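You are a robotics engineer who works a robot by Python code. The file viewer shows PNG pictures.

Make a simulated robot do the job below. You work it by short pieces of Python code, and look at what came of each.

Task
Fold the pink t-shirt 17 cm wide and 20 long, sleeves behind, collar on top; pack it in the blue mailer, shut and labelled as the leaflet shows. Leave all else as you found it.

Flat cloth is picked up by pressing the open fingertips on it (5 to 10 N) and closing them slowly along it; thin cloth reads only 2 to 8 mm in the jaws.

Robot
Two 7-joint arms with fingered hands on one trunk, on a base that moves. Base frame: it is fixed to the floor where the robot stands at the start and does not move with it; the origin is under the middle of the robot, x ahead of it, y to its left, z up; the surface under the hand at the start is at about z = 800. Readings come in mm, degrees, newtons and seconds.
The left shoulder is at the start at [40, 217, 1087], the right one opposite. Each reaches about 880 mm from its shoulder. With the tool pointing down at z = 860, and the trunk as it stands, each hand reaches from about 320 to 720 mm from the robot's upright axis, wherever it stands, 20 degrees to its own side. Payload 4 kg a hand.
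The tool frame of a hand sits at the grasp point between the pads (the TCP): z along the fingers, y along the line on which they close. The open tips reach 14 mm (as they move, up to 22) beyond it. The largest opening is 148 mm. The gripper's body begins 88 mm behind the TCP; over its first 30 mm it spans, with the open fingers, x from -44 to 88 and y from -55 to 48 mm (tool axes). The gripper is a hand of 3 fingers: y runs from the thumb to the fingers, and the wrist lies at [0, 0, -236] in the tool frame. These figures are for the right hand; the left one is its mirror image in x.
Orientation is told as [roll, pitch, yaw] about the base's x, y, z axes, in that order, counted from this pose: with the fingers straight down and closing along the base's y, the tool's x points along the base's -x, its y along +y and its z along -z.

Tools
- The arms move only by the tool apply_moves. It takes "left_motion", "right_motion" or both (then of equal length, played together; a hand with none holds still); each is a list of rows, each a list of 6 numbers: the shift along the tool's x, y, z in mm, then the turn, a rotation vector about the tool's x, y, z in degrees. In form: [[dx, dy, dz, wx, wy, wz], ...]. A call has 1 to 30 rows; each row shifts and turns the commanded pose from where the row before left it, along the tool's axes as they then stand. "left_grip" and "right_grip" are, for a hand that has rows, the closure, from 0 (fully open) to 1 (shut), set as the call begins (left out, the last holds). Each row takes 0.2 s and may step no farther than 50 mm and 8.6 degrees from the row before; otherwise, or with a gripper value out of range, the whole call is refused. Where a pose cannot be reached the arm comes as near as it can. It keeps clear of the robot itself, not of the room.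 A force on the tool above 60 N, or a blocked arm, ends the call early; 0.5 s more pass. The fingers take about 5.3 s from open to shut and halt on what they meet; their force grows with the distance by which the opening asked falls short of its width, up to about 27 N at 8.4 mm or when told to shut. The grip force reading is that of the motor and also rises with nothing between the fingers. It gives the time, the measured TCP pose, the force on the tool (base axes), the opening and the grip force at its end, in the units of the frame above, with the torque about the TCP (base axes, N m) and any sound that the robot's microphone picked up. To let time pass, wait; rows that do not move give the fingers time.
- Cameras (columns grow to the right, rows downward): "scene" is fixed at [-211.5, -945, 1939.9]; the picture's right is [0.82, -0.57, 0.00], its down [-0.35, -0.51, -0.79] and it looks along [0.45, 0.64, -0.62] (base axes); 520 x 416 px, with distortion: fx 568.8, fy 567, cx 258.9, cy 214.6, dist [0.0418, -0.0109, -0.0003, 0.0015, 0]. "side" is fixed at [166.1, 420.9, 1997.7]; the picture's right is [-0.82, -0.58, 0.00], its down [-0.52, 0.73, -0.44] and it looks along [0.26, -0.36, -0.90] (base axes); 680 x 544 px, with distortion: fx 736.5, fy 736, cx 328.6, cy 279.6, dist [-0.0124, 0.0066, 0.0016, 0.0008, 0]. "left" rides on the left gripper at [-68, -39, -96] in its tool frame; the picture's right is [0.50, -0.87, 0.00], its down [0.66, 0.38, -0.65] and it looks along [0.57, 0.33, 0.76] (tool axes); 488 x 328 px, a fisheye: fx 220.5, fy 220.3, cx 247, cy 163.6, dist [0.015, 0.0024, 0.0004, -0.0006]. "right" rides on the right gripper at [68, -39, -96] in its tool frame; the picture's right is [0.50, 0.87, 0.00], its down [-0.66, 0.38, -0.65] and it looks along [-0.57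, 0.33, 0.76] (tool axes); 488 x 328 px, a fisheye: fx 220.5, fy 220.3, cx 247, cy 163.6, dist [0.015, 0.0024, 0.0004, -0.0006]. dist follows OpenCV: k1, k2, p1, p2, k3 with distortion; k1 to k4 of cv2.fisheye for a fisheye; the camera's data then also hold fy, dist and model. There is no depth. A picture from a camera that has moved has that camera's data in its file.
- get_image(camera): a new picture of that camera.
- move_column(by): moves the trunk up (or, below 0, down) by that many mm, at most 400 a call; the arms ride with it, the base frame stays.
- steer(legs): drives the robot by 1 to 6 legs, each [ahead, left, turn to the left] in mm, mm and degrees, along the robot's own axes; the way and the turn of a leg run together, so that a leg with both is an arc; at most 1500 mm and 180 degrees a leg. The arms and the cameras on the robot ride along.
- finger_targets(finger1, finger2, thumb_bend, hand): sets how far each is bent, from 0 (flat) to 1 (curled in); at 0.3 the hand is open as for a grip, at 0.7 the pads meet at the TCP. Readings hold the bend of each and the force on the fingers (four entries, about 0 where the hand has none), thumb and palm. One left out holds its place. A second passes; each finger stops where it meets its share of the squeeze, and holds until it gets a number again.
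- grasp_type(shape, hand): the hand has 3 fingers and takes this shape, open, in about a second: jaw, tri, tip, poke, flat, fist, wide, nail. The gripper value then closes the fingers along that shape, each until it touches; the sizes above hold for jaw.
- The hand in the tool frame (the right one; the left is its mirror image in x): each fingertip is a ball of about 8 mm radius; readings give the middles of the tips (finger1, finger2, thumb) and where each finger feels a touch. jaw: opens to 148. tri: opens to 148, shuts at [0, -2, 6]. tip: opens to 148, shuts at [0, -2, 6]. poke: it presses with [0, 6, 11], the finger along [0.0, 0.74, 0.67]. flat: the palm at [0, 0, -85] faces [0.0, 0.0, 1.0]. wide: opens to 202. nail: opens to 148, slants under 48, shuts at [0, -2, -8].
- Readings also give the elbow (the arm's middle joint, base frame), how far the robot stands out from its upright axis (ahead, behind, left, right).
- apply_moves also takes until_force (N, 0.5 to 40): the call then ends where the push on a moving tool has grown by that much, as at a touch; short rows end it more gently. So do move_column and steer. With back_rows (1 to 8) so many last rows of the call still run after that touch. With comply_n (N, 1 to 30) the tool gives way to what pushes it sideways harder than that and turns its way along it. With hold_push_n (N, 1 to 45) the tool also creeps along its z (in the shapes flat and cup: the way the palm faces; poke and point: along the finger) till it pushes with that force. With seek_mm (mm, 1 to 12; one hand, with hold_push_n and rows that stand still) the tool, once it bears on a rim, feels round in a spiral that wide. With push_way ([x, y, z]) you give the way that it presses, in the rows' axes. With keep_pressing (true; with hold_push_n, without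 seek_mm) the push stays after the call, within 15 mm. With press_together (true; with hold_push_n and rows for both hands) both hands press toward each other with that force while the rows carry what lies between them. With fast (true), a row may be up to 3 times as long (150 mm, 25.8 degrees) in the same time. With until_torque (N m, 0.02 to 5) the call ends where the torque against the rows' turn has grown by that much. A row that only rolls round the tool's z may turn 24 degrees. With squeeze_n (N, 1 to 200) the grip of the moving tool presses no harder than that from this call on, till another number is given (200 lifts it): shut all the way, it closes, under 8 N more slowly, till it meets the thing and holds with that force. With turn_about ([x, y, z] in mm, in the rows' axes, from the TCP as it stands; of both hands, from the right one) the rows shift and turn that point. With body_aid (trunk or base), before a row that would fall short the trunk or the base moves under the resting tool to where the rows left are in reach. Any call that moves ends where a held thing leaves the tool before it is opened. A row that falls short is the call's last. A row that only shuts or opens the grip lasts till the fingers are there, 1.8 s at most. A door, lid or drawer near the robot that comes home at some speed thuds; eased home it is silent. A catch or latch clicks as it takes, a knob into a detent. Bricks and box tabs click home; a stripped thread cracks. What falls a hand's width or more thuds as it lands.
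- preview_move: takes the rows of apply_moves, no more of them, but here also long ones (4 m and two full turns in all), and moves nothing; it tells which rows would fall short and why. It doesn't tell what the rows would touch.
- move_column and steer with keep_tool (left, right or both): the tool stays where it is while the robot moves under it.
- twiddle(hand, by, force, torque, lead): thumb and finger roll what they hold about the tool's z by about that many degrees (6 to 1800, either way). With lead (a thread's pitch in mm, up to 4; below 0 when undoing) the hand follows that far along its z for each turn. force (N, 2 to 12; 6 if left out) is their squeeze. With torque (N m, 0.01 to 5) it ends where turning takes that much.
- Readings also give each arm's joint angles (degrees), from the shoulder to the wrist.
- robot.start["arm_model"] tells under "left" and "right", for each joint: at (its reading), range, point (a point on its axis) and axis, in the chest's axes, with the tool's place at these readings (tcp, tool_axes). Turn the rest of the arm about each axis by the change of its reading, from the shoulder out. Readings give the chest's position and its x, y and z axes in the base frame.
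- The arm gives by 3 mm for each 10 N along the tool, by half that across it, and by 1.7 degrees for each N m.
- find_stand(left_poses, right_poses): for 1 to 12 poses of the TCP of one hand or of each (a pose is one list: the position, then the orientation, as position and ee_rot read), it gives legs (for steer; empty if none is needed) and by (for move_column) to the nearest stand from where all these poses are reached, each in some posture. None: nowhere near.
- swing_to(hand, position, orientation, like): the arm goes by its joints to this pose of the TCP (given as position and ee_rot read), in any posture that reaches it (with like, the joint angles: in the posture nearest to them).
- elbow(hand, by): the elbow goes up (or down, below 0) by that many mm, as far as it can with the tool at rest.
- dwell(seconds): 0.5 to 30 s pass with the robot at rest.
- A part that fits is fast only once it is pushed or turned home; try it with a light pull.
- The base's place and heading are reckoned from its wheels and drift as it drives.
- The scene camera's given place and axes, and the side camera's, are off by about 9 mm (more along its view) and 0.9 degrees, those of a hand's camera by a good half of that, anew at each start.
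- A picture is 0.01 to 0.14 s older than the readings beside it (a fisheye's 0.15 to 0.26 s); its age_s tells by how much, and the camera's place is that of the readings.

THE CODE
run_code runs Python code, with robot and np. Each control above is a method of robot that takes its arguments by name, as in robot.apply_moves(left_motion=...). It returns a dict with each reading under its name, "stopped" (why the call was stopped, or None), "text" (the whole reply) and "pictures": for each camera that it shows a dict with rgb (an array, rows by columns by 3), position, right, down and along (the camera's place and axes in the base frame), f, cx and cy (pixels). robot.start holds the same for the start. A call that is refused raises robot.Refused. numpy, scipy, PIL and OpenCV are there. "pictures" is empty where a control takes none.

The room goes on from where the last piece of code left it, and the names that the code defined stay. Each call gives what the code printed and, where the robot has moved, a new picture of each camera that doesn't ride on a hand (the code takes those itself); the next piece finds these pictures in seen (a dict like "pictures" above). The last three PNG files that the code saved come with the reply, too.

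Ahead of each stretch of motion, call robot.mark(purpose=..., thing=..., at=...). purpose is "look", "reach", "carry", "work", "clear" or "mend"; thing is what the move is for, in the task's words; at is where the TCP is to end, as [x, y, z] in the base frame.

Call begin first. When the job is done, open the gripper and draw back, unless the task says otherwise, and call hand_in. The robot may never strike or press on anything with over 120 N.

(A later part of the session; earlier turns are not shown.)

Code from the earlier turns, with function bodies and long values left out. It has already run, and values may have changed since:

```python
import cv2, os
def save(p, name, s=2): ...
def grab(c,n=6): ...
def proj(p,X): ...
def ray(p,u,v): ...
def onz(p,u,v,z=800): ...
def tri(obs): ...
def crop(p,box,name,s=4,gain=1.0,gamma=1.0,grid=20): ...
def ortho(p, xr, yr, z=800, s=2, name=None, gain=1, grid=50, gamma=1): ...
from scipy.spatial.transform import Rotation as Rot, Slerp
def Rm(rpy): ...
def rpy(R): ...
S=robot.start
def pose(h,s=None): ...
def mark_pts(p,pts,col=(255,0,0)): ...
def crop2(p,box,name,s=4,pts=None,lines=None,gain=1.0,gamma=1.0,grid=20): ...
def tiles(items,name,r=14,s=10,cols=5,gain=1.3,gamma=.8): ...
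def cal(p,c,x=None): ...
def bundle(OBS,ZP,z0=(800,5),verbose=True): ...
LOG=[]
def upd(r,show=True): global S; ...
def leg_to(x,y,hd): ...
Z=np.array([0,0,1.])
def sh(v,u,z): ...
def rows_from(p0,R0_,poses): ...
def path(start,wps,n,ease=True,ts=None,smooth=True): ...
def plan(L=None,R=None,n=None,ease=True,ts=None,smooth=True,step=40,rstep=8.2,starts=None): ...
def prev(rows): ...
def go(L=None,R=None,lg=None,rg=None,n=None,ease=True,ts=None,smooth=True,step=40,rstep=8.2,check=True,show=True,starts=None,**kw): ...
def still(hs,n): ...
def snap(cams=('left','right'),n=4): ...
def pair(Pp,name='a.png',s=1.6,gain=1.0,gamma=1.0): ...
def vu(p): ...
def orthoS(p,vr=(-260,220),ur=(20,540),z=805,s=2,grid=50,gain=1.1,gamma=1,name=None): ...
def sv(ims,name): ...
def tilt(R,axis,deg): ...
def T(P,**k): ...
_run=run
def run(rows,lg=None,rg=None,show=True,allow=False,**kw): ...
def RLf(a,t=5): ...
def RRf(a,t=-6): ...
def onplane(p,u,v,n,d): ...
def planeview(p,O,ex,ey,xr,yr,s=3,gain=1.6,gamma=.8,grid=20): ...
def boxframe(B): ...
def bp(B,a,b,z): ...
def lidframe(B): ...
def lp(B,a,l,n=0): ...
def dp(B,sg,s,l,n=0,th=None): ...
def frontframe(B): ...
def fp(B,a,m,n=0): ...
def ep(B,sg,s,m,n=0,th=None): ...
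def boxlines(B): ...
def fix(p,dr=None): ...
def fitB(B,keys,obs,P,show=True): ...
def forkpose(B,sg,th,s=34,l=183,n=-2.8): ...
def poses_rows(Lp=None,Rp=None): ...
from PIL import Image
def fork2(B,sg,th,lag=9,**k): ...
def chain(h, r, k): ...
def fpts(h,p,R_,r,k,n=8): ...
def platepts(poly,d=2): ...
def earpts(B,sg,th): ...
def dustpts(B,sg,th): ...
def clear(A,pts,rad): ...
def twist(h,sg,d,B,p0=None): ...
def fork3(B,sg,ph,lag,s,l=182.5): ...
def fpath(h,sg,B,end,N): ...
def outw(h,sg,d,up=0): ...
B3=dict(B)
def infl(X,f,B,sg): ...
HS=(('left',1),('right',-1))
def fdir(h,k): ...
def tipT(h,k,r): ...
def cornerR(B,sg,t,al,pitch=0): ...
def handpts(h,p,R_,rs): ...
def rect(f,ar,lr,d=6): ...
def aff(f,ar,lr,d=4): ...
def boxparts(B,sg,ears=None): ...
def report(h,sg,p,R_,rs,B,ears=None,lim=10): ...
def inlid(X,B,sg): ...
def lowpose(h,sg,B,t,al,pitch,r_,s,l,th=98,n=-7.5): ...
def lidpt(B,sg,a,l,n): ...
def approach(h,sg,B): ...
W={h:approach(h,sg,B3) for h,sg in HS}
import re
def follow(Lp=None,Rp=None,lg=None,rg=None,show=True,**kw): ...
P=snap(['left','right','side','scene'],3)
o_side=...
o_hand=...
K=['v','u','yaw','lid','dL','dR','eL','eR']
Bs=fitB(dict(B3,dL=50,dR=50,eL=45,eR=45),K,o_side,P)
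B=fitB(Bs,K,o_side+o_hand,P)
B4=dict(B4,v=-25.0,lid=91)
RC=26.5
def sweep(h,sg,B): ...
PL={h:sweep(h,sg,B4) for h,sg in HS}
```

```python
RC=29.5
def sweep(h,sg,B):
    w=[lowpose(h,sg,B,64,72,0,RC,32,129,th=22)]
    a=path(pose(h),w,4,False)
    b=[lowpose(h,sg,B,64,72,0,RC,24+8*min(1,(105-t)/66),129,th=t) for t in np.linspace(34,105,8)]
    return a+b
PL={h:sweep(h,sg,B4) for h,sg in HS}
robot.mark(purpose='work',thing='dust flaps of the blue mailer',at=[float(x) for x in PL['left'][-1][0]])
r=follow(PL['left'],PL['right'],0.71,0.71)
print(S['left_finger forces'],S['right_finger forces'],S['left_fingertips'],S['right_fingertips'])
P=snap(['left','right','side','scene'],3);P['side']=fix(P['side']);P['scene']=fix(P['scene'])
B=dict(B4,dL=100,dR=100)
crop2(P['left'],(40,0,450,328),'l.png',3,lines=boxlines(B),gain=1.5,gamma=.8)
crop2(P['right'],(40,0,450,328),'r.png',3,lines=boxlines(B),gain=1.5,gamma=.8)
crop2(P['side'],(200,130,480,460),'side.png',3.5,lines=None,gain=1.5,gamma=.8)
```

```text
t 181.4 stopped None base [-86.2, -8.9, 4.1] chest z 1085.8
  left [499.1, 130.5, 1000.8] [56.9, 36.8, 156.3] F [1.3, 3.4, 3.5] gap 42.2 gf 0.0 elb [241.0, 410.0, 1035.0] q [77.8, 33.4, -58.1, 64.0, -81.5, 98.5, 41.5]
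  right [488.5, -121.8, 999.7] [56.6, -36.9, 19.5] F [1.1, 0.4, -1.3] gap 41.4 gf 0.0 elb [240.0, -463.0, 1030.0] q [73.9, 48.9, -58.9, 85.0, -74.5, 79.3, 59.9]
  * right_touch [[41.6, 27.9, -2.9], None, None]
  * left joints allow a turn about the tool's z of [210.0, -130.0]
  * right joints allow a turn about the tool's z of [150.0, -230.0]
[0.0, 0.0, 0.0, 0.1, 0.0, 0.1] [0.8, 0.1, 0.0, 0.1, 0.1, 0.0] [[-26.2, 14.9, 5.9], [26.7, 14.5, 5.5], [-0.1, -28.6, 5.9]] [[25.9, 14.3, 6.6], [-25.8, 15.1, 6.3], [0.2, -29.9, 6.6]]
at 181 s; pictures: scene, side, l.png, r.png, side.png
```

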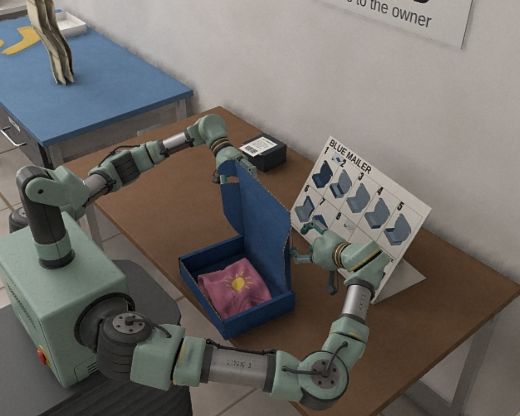

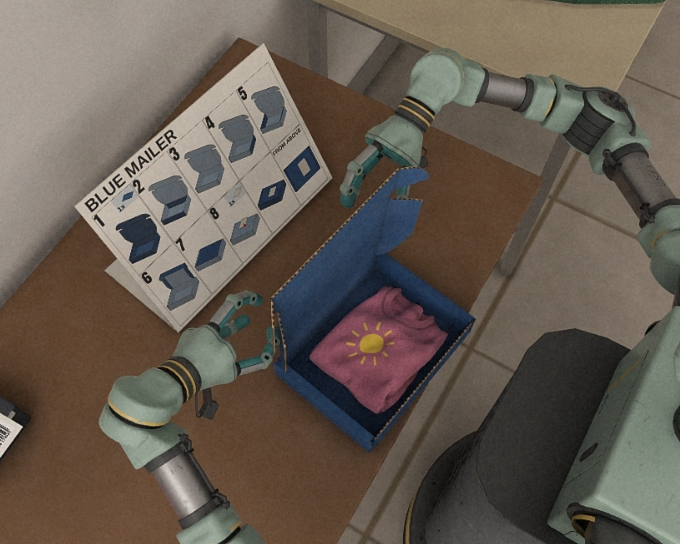

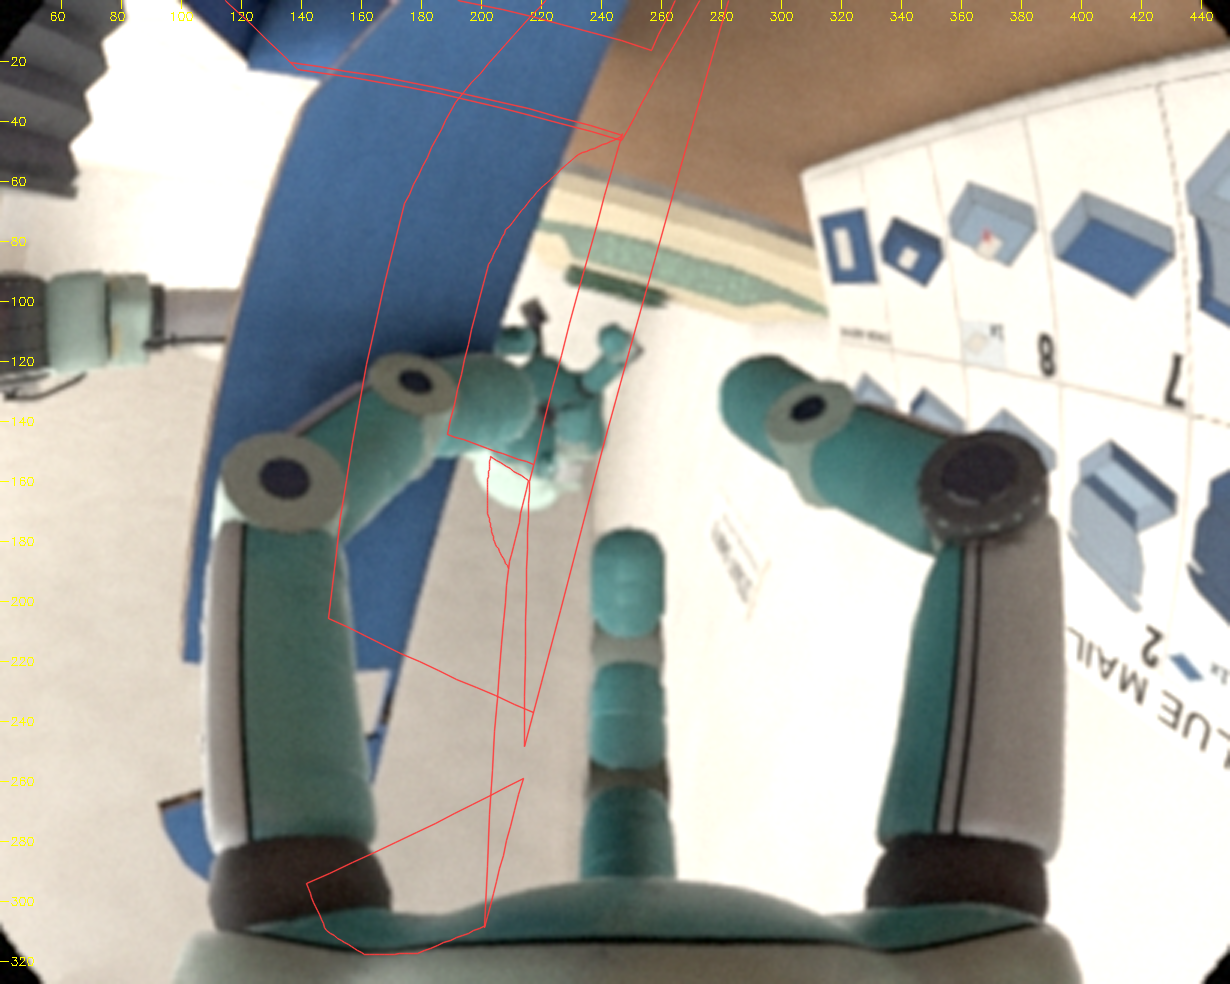

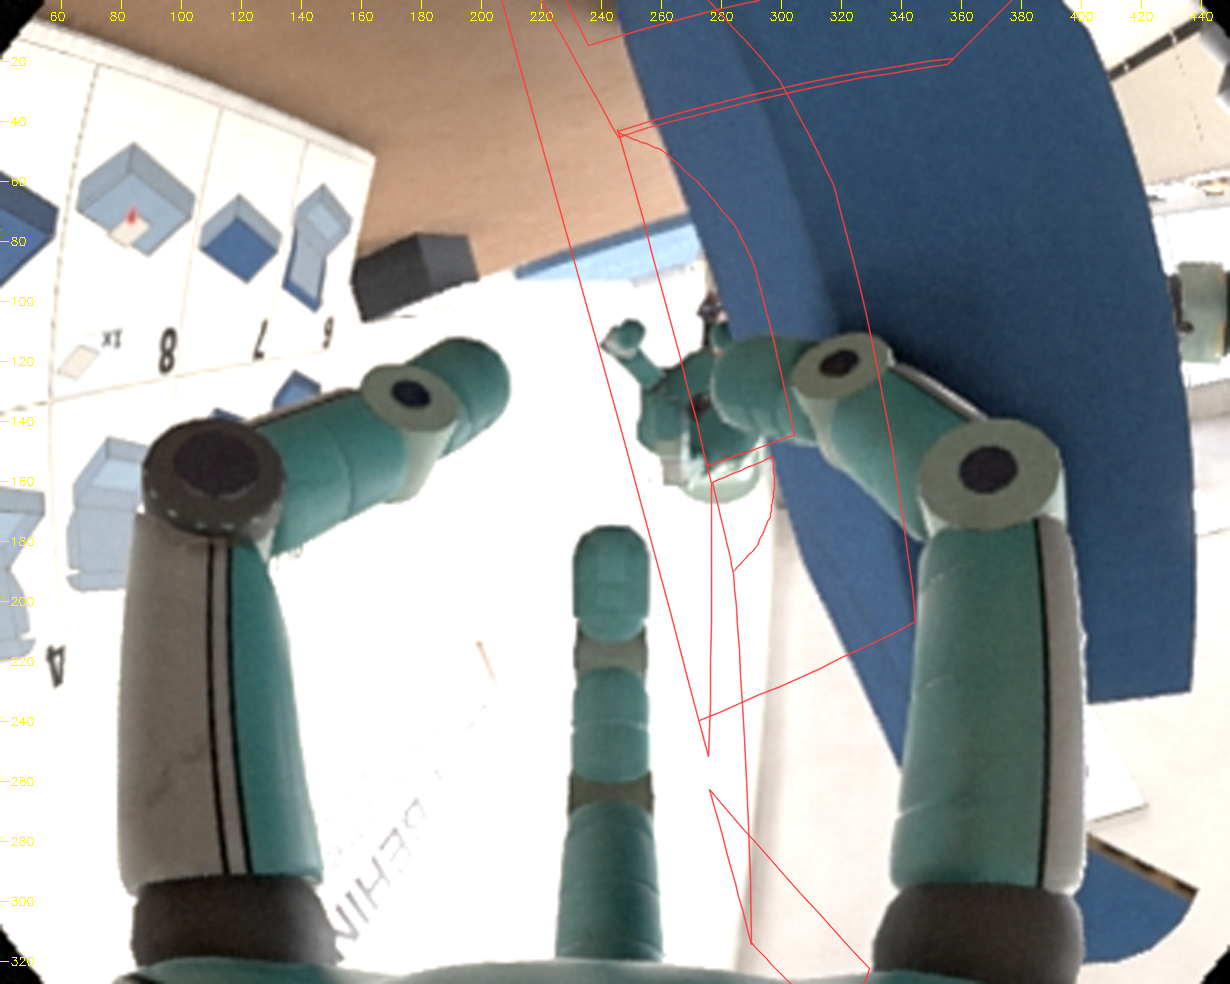

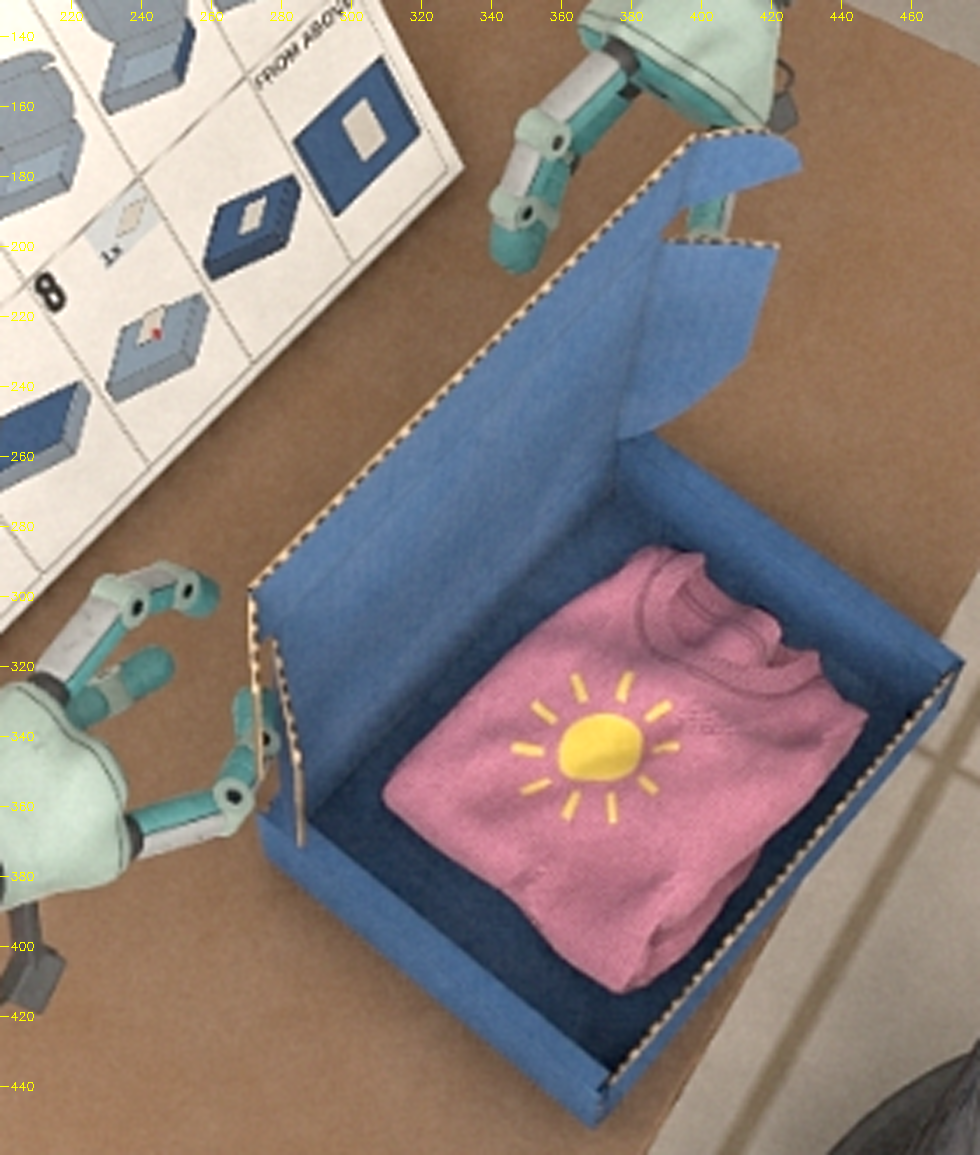

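```python
o_side=[('side',lambda b:bp(b,138,b['D'],0),(370.3,451.6)),('side',lambda b:bp(b,-138,b['D'],b['H']),(475,318.8)),('side',lambda b:bp(b,138,-1.5,b['H']),(272.8,363.7)),
('side',lambda b:fp(b,132.5,61),(271.1,298)),('side',lambda b:fp(b,-132.5,61),(398,168.3)),('side',lambda b:ep(b,-1,56.5,4.5),(428.3,177.7)),('side',lambda b:ep(b,1,56.5,4.5),(273.7,354.6)),
('side',lambda b:dp(b,-1,52.5,189.5),(422,199.4)),('side',lambda b:dp(b,-1,0,197.5),(389.7,198.6)),('side',lambda b:dp(b,1,52.5,95),(286,371))]
o_hand=[('left',lambda b:dp(b,1,52.5,189.5),(100.5,220)),('left',lambda b:dp(b,1,0,197.5),(169.5,222)),('left',lambda b:ep(b,1,56.5,4.5),(92.5,267.5)),('right',lambda b:dp(b,-1,52.5,189.5),(436.5,230)),('right',lambda b:ep(b,-1,56.5,4.5),(438,297))]
Bs=fitB(B4,K,o_side,P)
B=fitB(Bs,K,o_side+o_hand,P);B5=dict(B)
for h,sg in HS: print(h,[inlid(pose(h)[0]+pose(h)[1]@np.array(t),B,sg).tolist() for t in S[h+'_fingertips']])
print([np.round(vu(bp(B,s*138,202,0))) for s in(1,-1)])
X=pose('right')[0]+pose('right')[1]@np.array(S['right_touch'][0]);print(infl(X,dp,B,-1))
crop2(P['left'],(40,0,450,328),'l.png',3,lines=boxlines(B),gain=1.5,gamma=.8)
crop2(P['right'],(40,0,480,328),'r.png',3,lines=boxlines(B),gain=1.5,gamma=.8)
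crop2(P['scene'],(160,110,400,350),'sc.png',4,lines=boxlines(B),gain=1.5,gamma=.8)
```

```text
{'v': np.float64(-56.0), 'u': np.float64(-333.2), 'yaw': np.float64(-9.2), 'lid': np.float64(86.6), 'dL': np.float64(51.7), 'dR': np.float64(44.5), 'eL': np.float64(41.5), 'eR': np.float64(27.7)} res [[-0.8, 1.8], [-0.5, 0.0], [1.0, -0.1], [2.0, -0.2], [0.4, 0.4], [-0.8, 0.4], [-0.0, -1.4], [-0.2, 0.0], [-1.5, 0.0], [-0.1, -0.3]]
{'v': np.float64(-56.3), 'u': np.float64(-332.4), 'yaw': np.float64(-9.5), 'lid': np.float64(87.4), 'dL': np.float64(48.8), 'dR': np.float64(45.2), 'eL': np.float64(41.9), 'eR': np.float64(29.2)} res [[-1.6, 2.5], [-0.5, 1.1], [0.6, 0.1], [-0.7, -1.7], [-1.5, -0.4], [-1.6, 0.7], [-2.1, -2.6], [-1.3, -0.0], [-2.7, -0.4], [-3.1, -0.4], [-1.4, -1.4], [-0.7, -3.7], [-1.1, -0.7], [0.3, -0.0], [1.2, 0.8]]
left [[134.0, 130.0, -6.0], [121.0, 159.0, -48.0], [143.0, 114.0, -53.0]]
right [[113.0, 127.0, -19.0], [96.0, 157.0, -57.0], [117.0, 111.0, -67.0]]
[array([-233., -163.,  800.]), array([-278., -435.,  800.])]
[  0.9 132.    0.8]
at 181 s; pictures: l.png, r.png, sc.png
```

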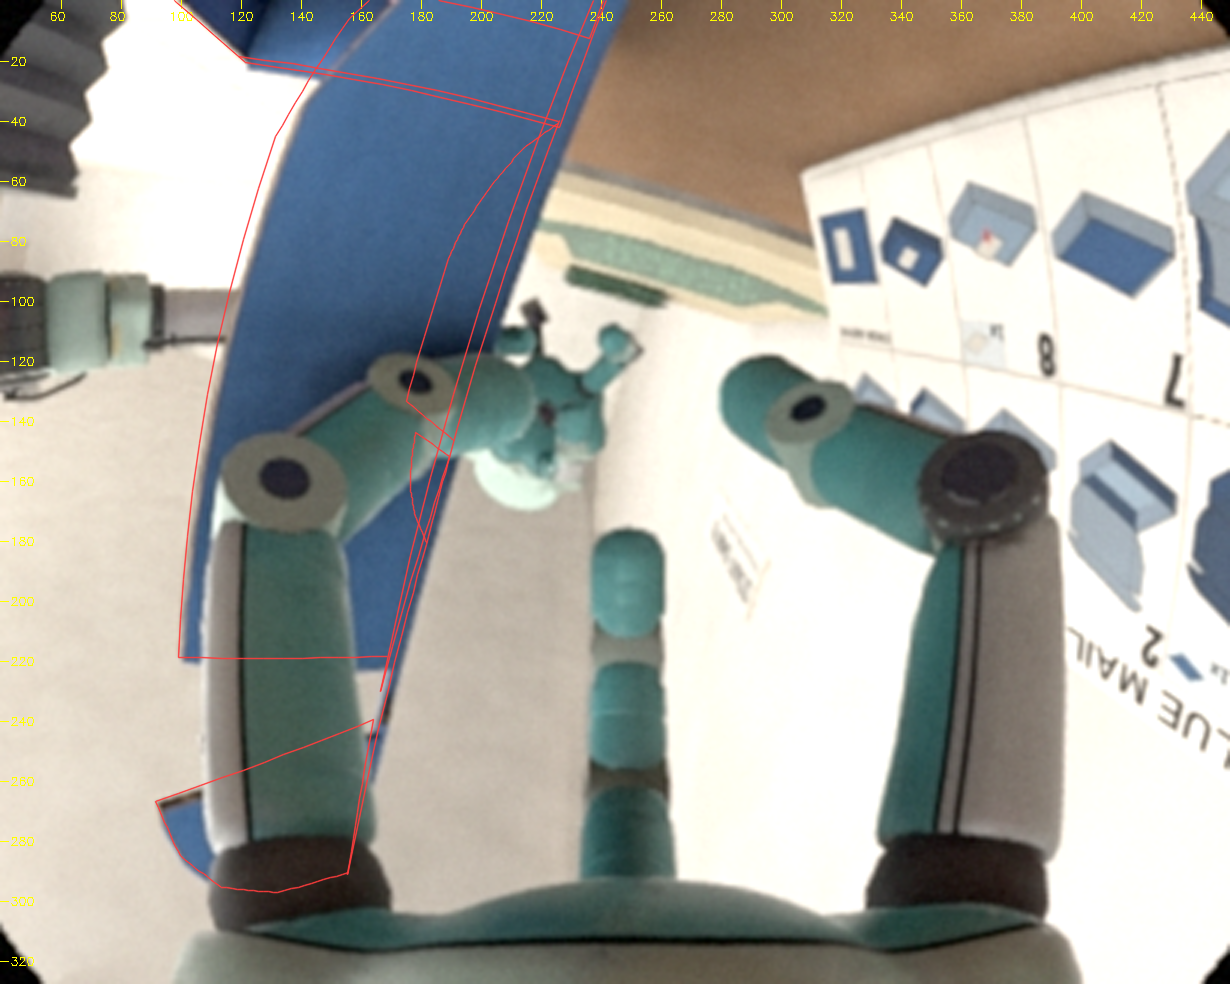

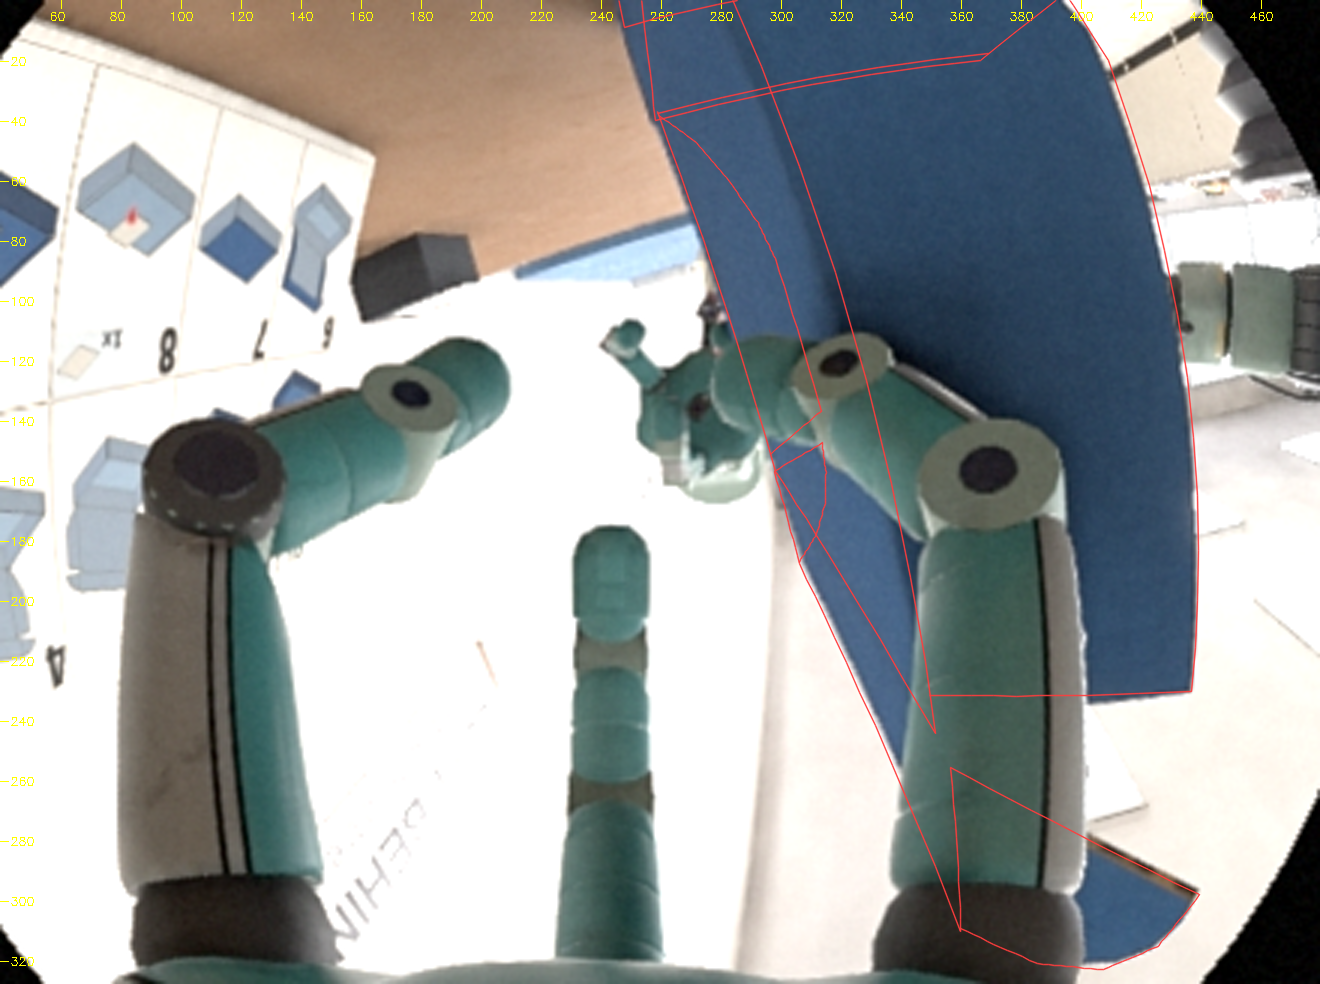

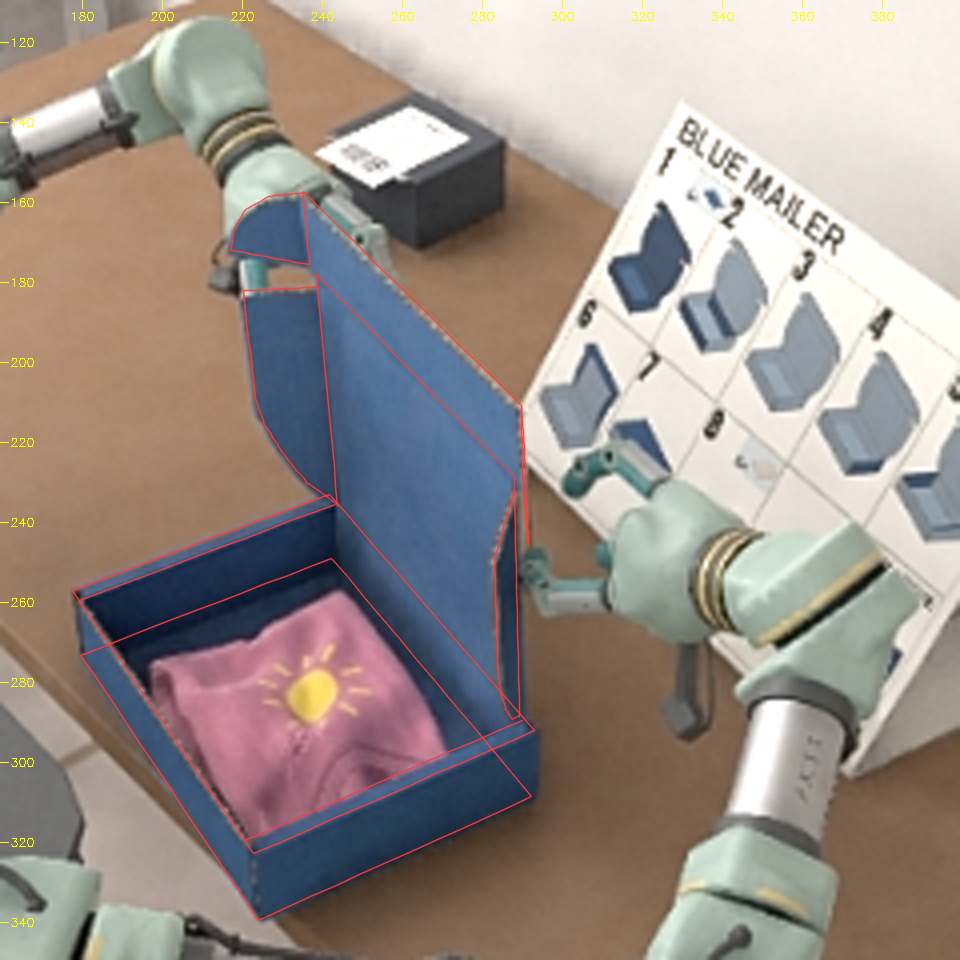

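```python
def fingerplane(p,h,k,off):
    tp,R_=pose(h);d=R_@fdir(h,k);z=R_[:,2];nrm=np.cross(z,d)
    if (p['position']-tp)@nrm<0: nrm=-nrm
    rr,zz=np.meshgrid(np.arange(0,90,.125),np.arange(-110,25,.125))
    X=tp+rr[...,None]*d+zz[...,None]*z+off*nrm
    uv=proj(p,X.reshape(-1,3)).reshape(*rr.shape,2).astype(np.float32)
    a=cv2.remap(p.get('rgbf',p['rgb']).astype(np.float32),uv[...,0],uv[...,1],cv2.INTER_CUBIC)
    a=np.clip(255*np.clip(a*1.4/255,0,1)**.8,0,255).astype(np.uint8)
    for r_ in range(0,90,10): cv2.line(a,(r_*8,0),(r_*8,a.shape[0]),(255,255,0),1);cv2.putText(a,str(r_),(r_*8+2,12),0,.45,(255,0,0),1)
    for z_ in range(-110,25,10): cv2.line(a,(0,(z_+110)*8),(a.shape[1],(z_+110)*8),(255,255,0),1);cv2.putText(a,str(z_),(2,(z_+110)*8-2),0,.45,(255,0,0),1)
    t=np.array(S[h+'_fingertips'][k]);cv2.circle(a,(int(np.hypot(*t[:2])*8),int((t[2]+110)*8)),64,(255,0,0),1)
    return a
Image.fromarray(np.hstack([fingerplane(P['right'],'right',0,0),fingerplane(P['right'],'right',0,9)])).save('f.png')
crop2(P['side'],(195,280,295,390),'s.png',9,gain=1.5,gamma=.8,lines=[pose('left')[0]+chain('left',29.5,k)@pose('left')[1].T for k in range(3)])
```

```text
at 181 s; pictures: f.png, s.png
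```

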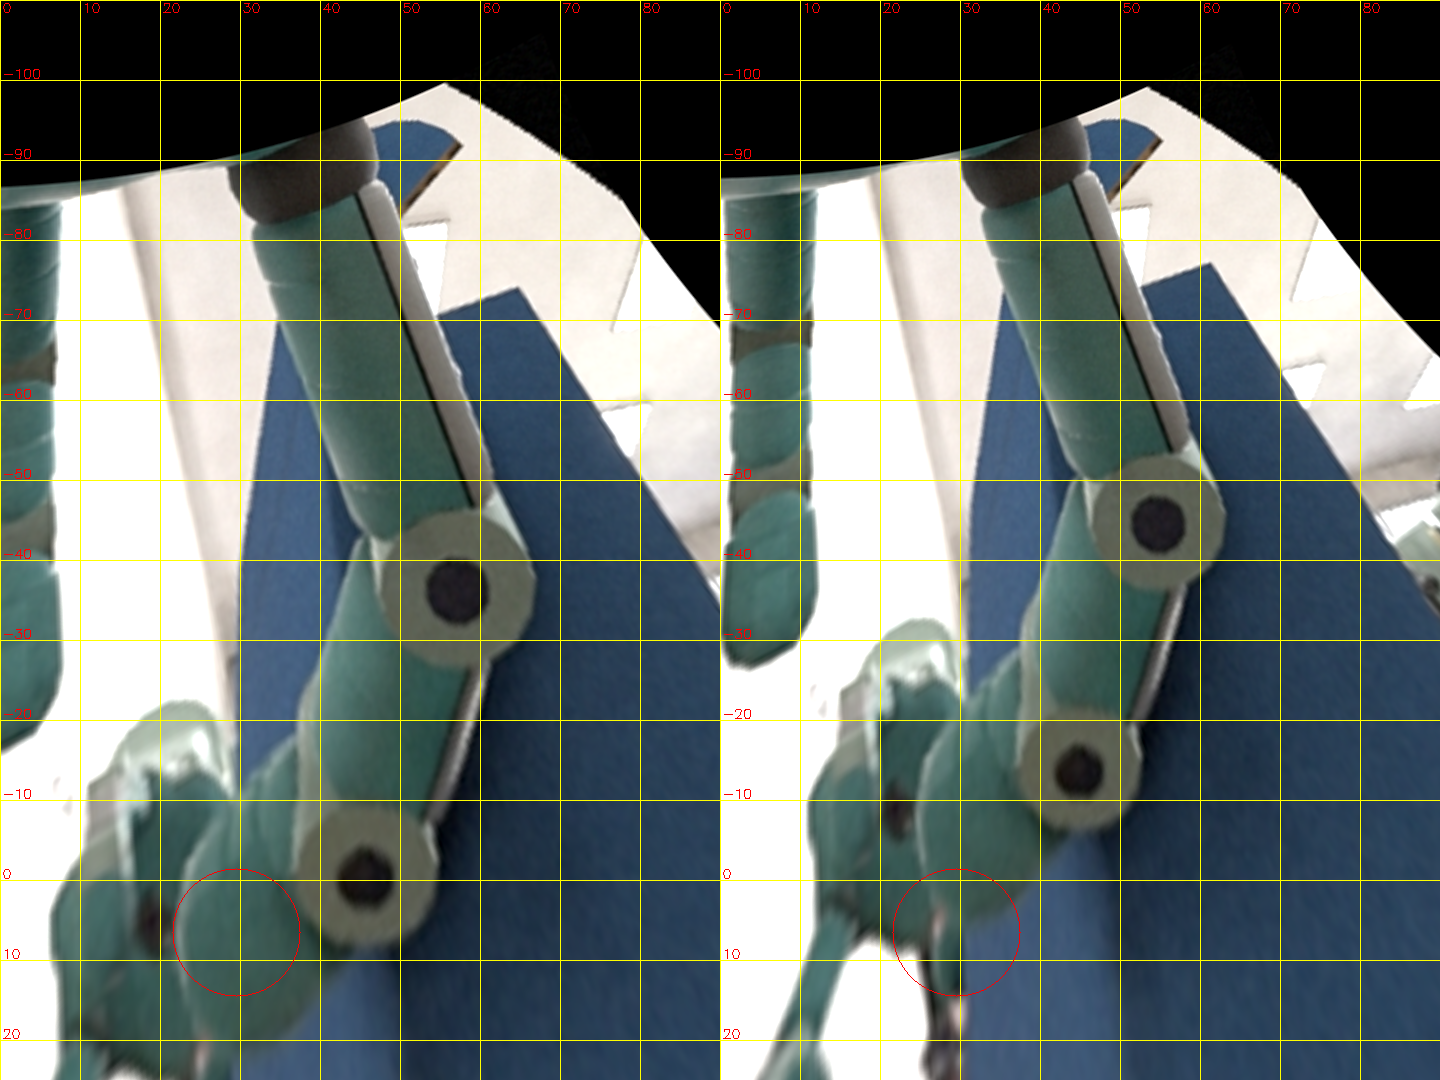

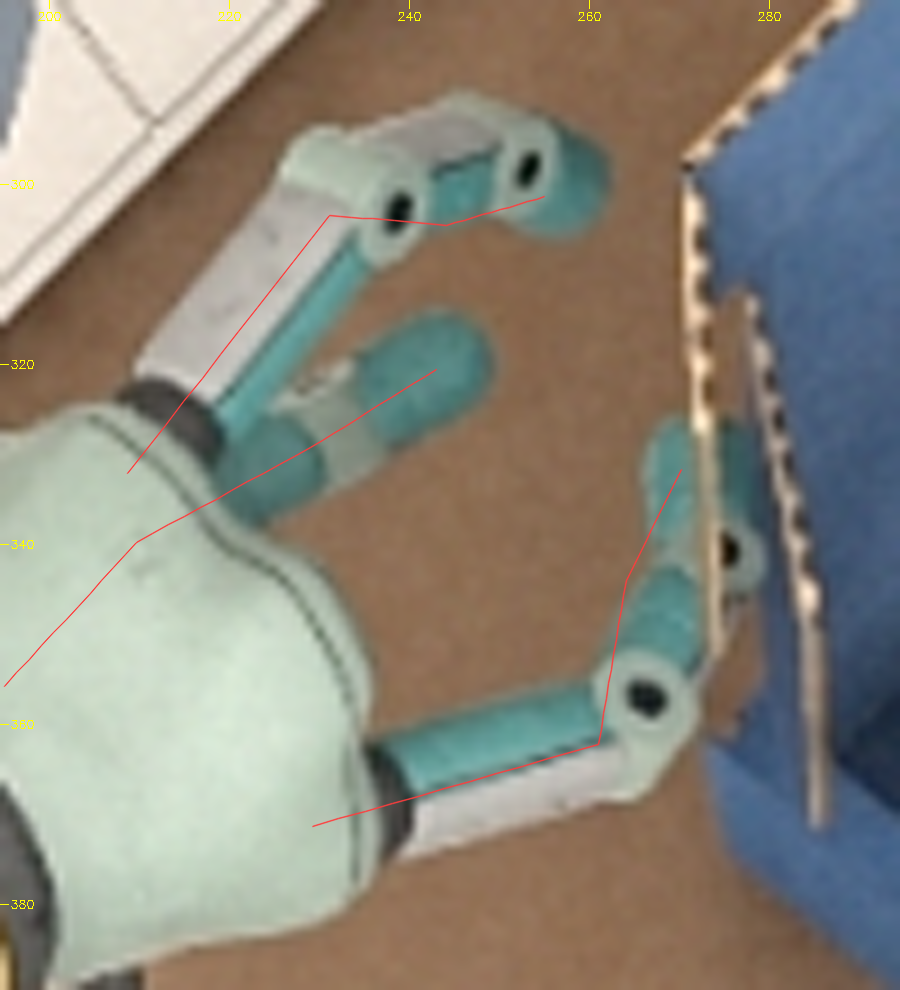

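```python
def chain(h,r,k):
    d=fdir(h,k)
    rd=np.interp(r,[8,29.5,50,82],[25,44.5,59,78]);zd=np.interp(r,[8,29.5,50,82],[-10,-12,-15.5,-18])
    rp=np.interp(r,[8,29.5,50,82],[42,55,61,65]);zp=np.interp(r,[8,29.5,50,82],[-41,-43.5,-47,-49])
    return np.array([d*r+[0,0,6],d*rd+[0,0,zd],d*rp+[0,0,zp],d*38+[0,0,-90]])
def fpts(h,p,R_,r,k,n=10):
    C=chain(h,r,k);pts=np.vstack([np.linspace(C[i],C[i+1],n,endpoint=False) for i in range(3)]+[C[-1:]])
    rad=np.concatenate([np.linspace(7.7,8.5,n),np.linspace(8.5,9.5,n),np.linspace(9.5,9.5,n),[10]])
    return p+pts@R_.T,rad
def edgeR(B,sg,yaw,t=64,al=72): return tilt(cornerR(B,sg,t,al),Z,sg*yaw)
def Cpose(h,sg,B,a,l,n,R_,r_=None):
    return lp(B,sg*a,l,n)-R_@tipT(h,0,r_ or RC),R_
Bq=dict(B5,lid=89)
for yaw in(40,48,55):
    R_=edgeR(Bq,1,yaw);c=chain('left',RC,0)@R_.T;O,ea,eb=boxframe(Bq)
    print(yaw,'link',np.round([(c[1]-c[0])@ea,(c[1]-c[0])@eb,(c[1]-c[0])[2]],1),'wrist',np.round([-236*R_[:,2]@ea,-236*R_[:,2]@eb]))
def reachE(h,sg,B):
    p,R0_=pose(h);C=p+R0_@tipT(h,0,RC);a0,l0,n0=inlid(C,B,sg);Rf=edgeR(B,sg,48)
    sl=lambda k:Rot.from_rotvec(k*Rot.from_matrix(Rf@R0_.T).as_rotvec()).as_matrix()@R0_
    th=B['dL' if sg>0 else 'dR']
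    return [Cpose(h,sg,B,160,129,-16,sl(.25)),Cpose(h,sg,B,178,129,2,sl(.65)),Cpose(h,sg,B,177,129,52.5*np.sin(np.radians(th))-15,Rf)]
W={h:reachE(h,sg,Bq) for h,sg in HS}
PL={h:path(pose(h),W[h],10) for h,_ in HS}
rows=poses_rows(PL['left'],PL['right']);print(np.abs(np.array(list(rows.values()))).max((0,1)),prev(rows))
for h,sg in HS:
    for i,(p,R_) in enumerate(PL[h]): print(h,i,inlid(p+R_@tipT(h,0,RC),Bq,sg),report(h,sg,p,R_,RC,Bq,None,12))
for h,sg in HS:
    for th in(50,60,70,80,90,100):
        Bt=dict(Bq,dL=th,dR=th);n=52.5*np.sin(np.radians(min(th,85)))-15
        for a in np.arange(180,100,-.5):
            p,R_=Cpose(h,sg,Bt,a,129,n,edgeR(Bq,sg,48))
            if clear(dustpts(Bt,sg,th),*fpts(h,p,R_,RC,0))<0: break
        print(h,th,a,round(n,1),report(h,sg,p,R_,RC,Bt,None,12))
```

```text
40 link [ 4.  22.5  5.1] wrist [162. 136.]
48 link [ 0.8 22.9  5.1] wrist [142. 158.]
55 link [-2.  22.8  5.1] wrist [122. 174.]
[ 7.24165032  7.84380746 17.66571781  4.02373244  4.4928609   2.94521364] every row is in reach
left fingertips at the last pose, as now bent (base frame): [[447.0, 175.0, 991.0], [486.0, 190.0, 1023.0], [478.0, 213.0, 978.0]]
right fingertips at the last pose, as now bent (base frame): [[417.0, -176.0, 991.0], [451.0, -199.0, 1022.0], [440.0, -221.0, 977.0]]
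left 0 [141. 130.  -8.] f0-lid 10, f0-dust 10
left 1 [150. 129. -13.] 
left 2 [160. 129. -16.] 
left 3 [168. 129. -13.] 
left 4 [174. 129.  -7.] 
left 5 [178. 129.   1.] 
left 6 [179. 129.   8.] 
left 7 [179. 129.  14.] 
left 8 [178. 129.  20.] 
left 9 [177. 129.  25.] f0-dust 11
right 0 [127. 129. -16.] f0-lid 6, f0-dust 6
right 1 [144. 129. -17.] 
right 2 [159. 129. -16.] 
right 3 [168. 129. -13.] 
right 4 [175. 129.  -7.] 
right 5 [178. 129.   1.] 
right 6 [178. 129.   7.] 
right 7 [178. 129.  13.] f0-dust 12
right 8 [177. 129.  19.] f0-dust 9
right 9 [177. 129.  22.] f0-dust 8
left 50 165.5 25.2 f0-dust -0
left 60 158.0 30.5 f0-dust -0
left 70 149.5 34.3 f0-dust -0
left 80 141.0 36.7 f0-dust -0
left 90 131.5 37.3 f0-dust -0, f1-ear 5
left 100 125.5 37.3 f1-lid 12, f0-dust -0, f1-dust 12, f1-ear 1
right 50 165.5 25.2 f0-dust -0
right 60 158.0 30.5 f0-dust -0
right 70 149.5 34.3 f0-dust -0, f1-ear 10
right 80 141.0 36.7 f0-dust -0, f1-ear 3
right 90 131.5 37.3 f0-dust -0, f1-ear -2
right 100 125.5 37.3 f1-lid 12, f0-dust -0, f1-dust 12, f1-ear -2
at 181 s; pictures: scene, side
```

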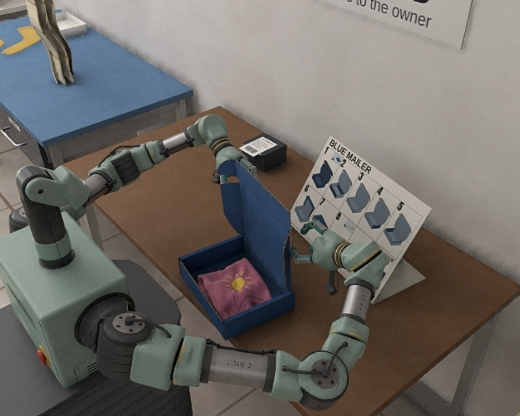

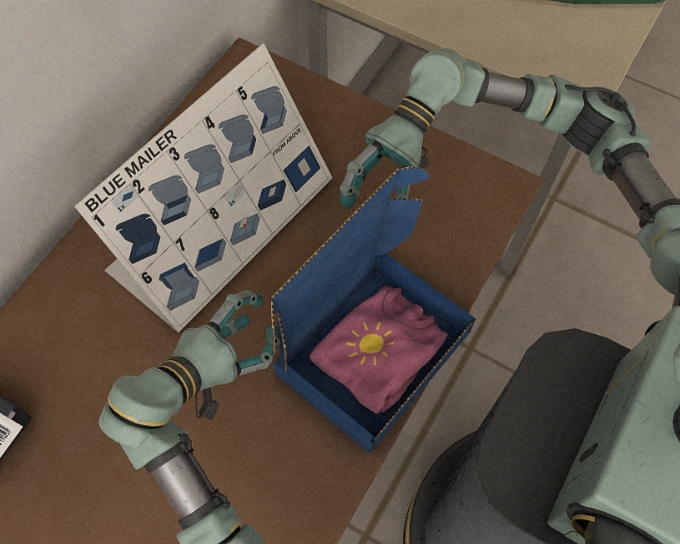

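```python
def reachE(h,sg,B):
    p,R0_=pose(h);Rf=edgeR(B,sg,50)
    sl=lambda k:Rot.from_rotvec(k*Rot.from_matrix(Rf@R0_.T).as_rotvec()).as_matrix()@R0_
    th=B['dL' if sg>0 else 'dR']
    return [Cpose(h,sg,B,160,126,-17,sl(.25)),Cpose(h,sg,B,178,122,1,sl(.65)),Cpose(h,sg,B,176,120,52.5*np.sin(np.radians(th))-15,Rf)]
W={h:reachE(h,sg,Bq) for h,sg in HS}
PL={h:path(pose(h),W[h],9) for h,_ in HS}
rows=poses_rows(PL['left'],PL['right']);print(np.linalg.norm(np.array(list(rows.values()))[...,3:],axis=2).max(),prev(rows))
robot.mark(purpose='mend',thing='dust flaps of the blue mailer',at=[float(x) for x in PL['left'][-1][0]])
r=follow(PL['left'],PL['right'])
print(S['left_finger forces'],S['right_finger forces'])
P=snap(['left','right','side','scene'],3);P['side']=fix(P['side']);P['scene']=fix(P['scene'])
crop2(P['left'],(60,0,470,328),'l.png',3,lines=boxlines(Bq),gain=1.5,gamma=.8)
crop2(P['right'],(40,0,450,328),'r.png',3,lines=boxlines(Bq),gain=1.5,gamma=.8)
crop2(P['side'],(200,130,480,460),'side.png',3.5,lines=boxlines(Bq),gain=1.5,gamma=.8)
```

```text
7.743023387814564 every row is in reach
left fingertips at the last pose, as now bent (base frame): [[447.0, 174.0, 982.0], [485.0, 190.0, 1014.0], [477.0, 213.0, 969.0]]
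right fingertips at the last pose, as now bent (base frame): [[417.0, -175.0, 982.0], [450.0, -199.0, 1013.0], [439.0, -221.0, 968.0]]
t 184.6 stopped None base [-86.2, -8.9, 4.1] chest z 1085.3
  left [466.1, 196.8, 990.2] [56.6, 37.1, -157.0] F [0.3, 0.5, 4.3] gap 42.2 gf 0.0 elb [115.0, 519.0, 1000.0] q [61.1, 57.8, -48.6, 115.9, -114.1, 54.7, 125.8]
  right [430.7, -201.6, 991.1] [56.9, -37.1, -33.9] F [-0.3, 0.1, -1.0] gap 42.5 gf 0.0 elb [112.0, -558.0, 1044.0] q [63.1, 73.9, -56.2, 137.5, -142.9, 54.9, 166.8]
  * left joints allow a turn about the tool's z of [310.0, -90.0]
  * right joints allow a turn about the tool's z of [60.0, -360.0]
[0.0, 0.0, 0.0, 0.0, 0.0, 0.1] [0.0, 0.0, 0.0, 0.0, 0.0, 0.0]
at 185 s; pictures: scene, side, l.png, r.png, side.png
```

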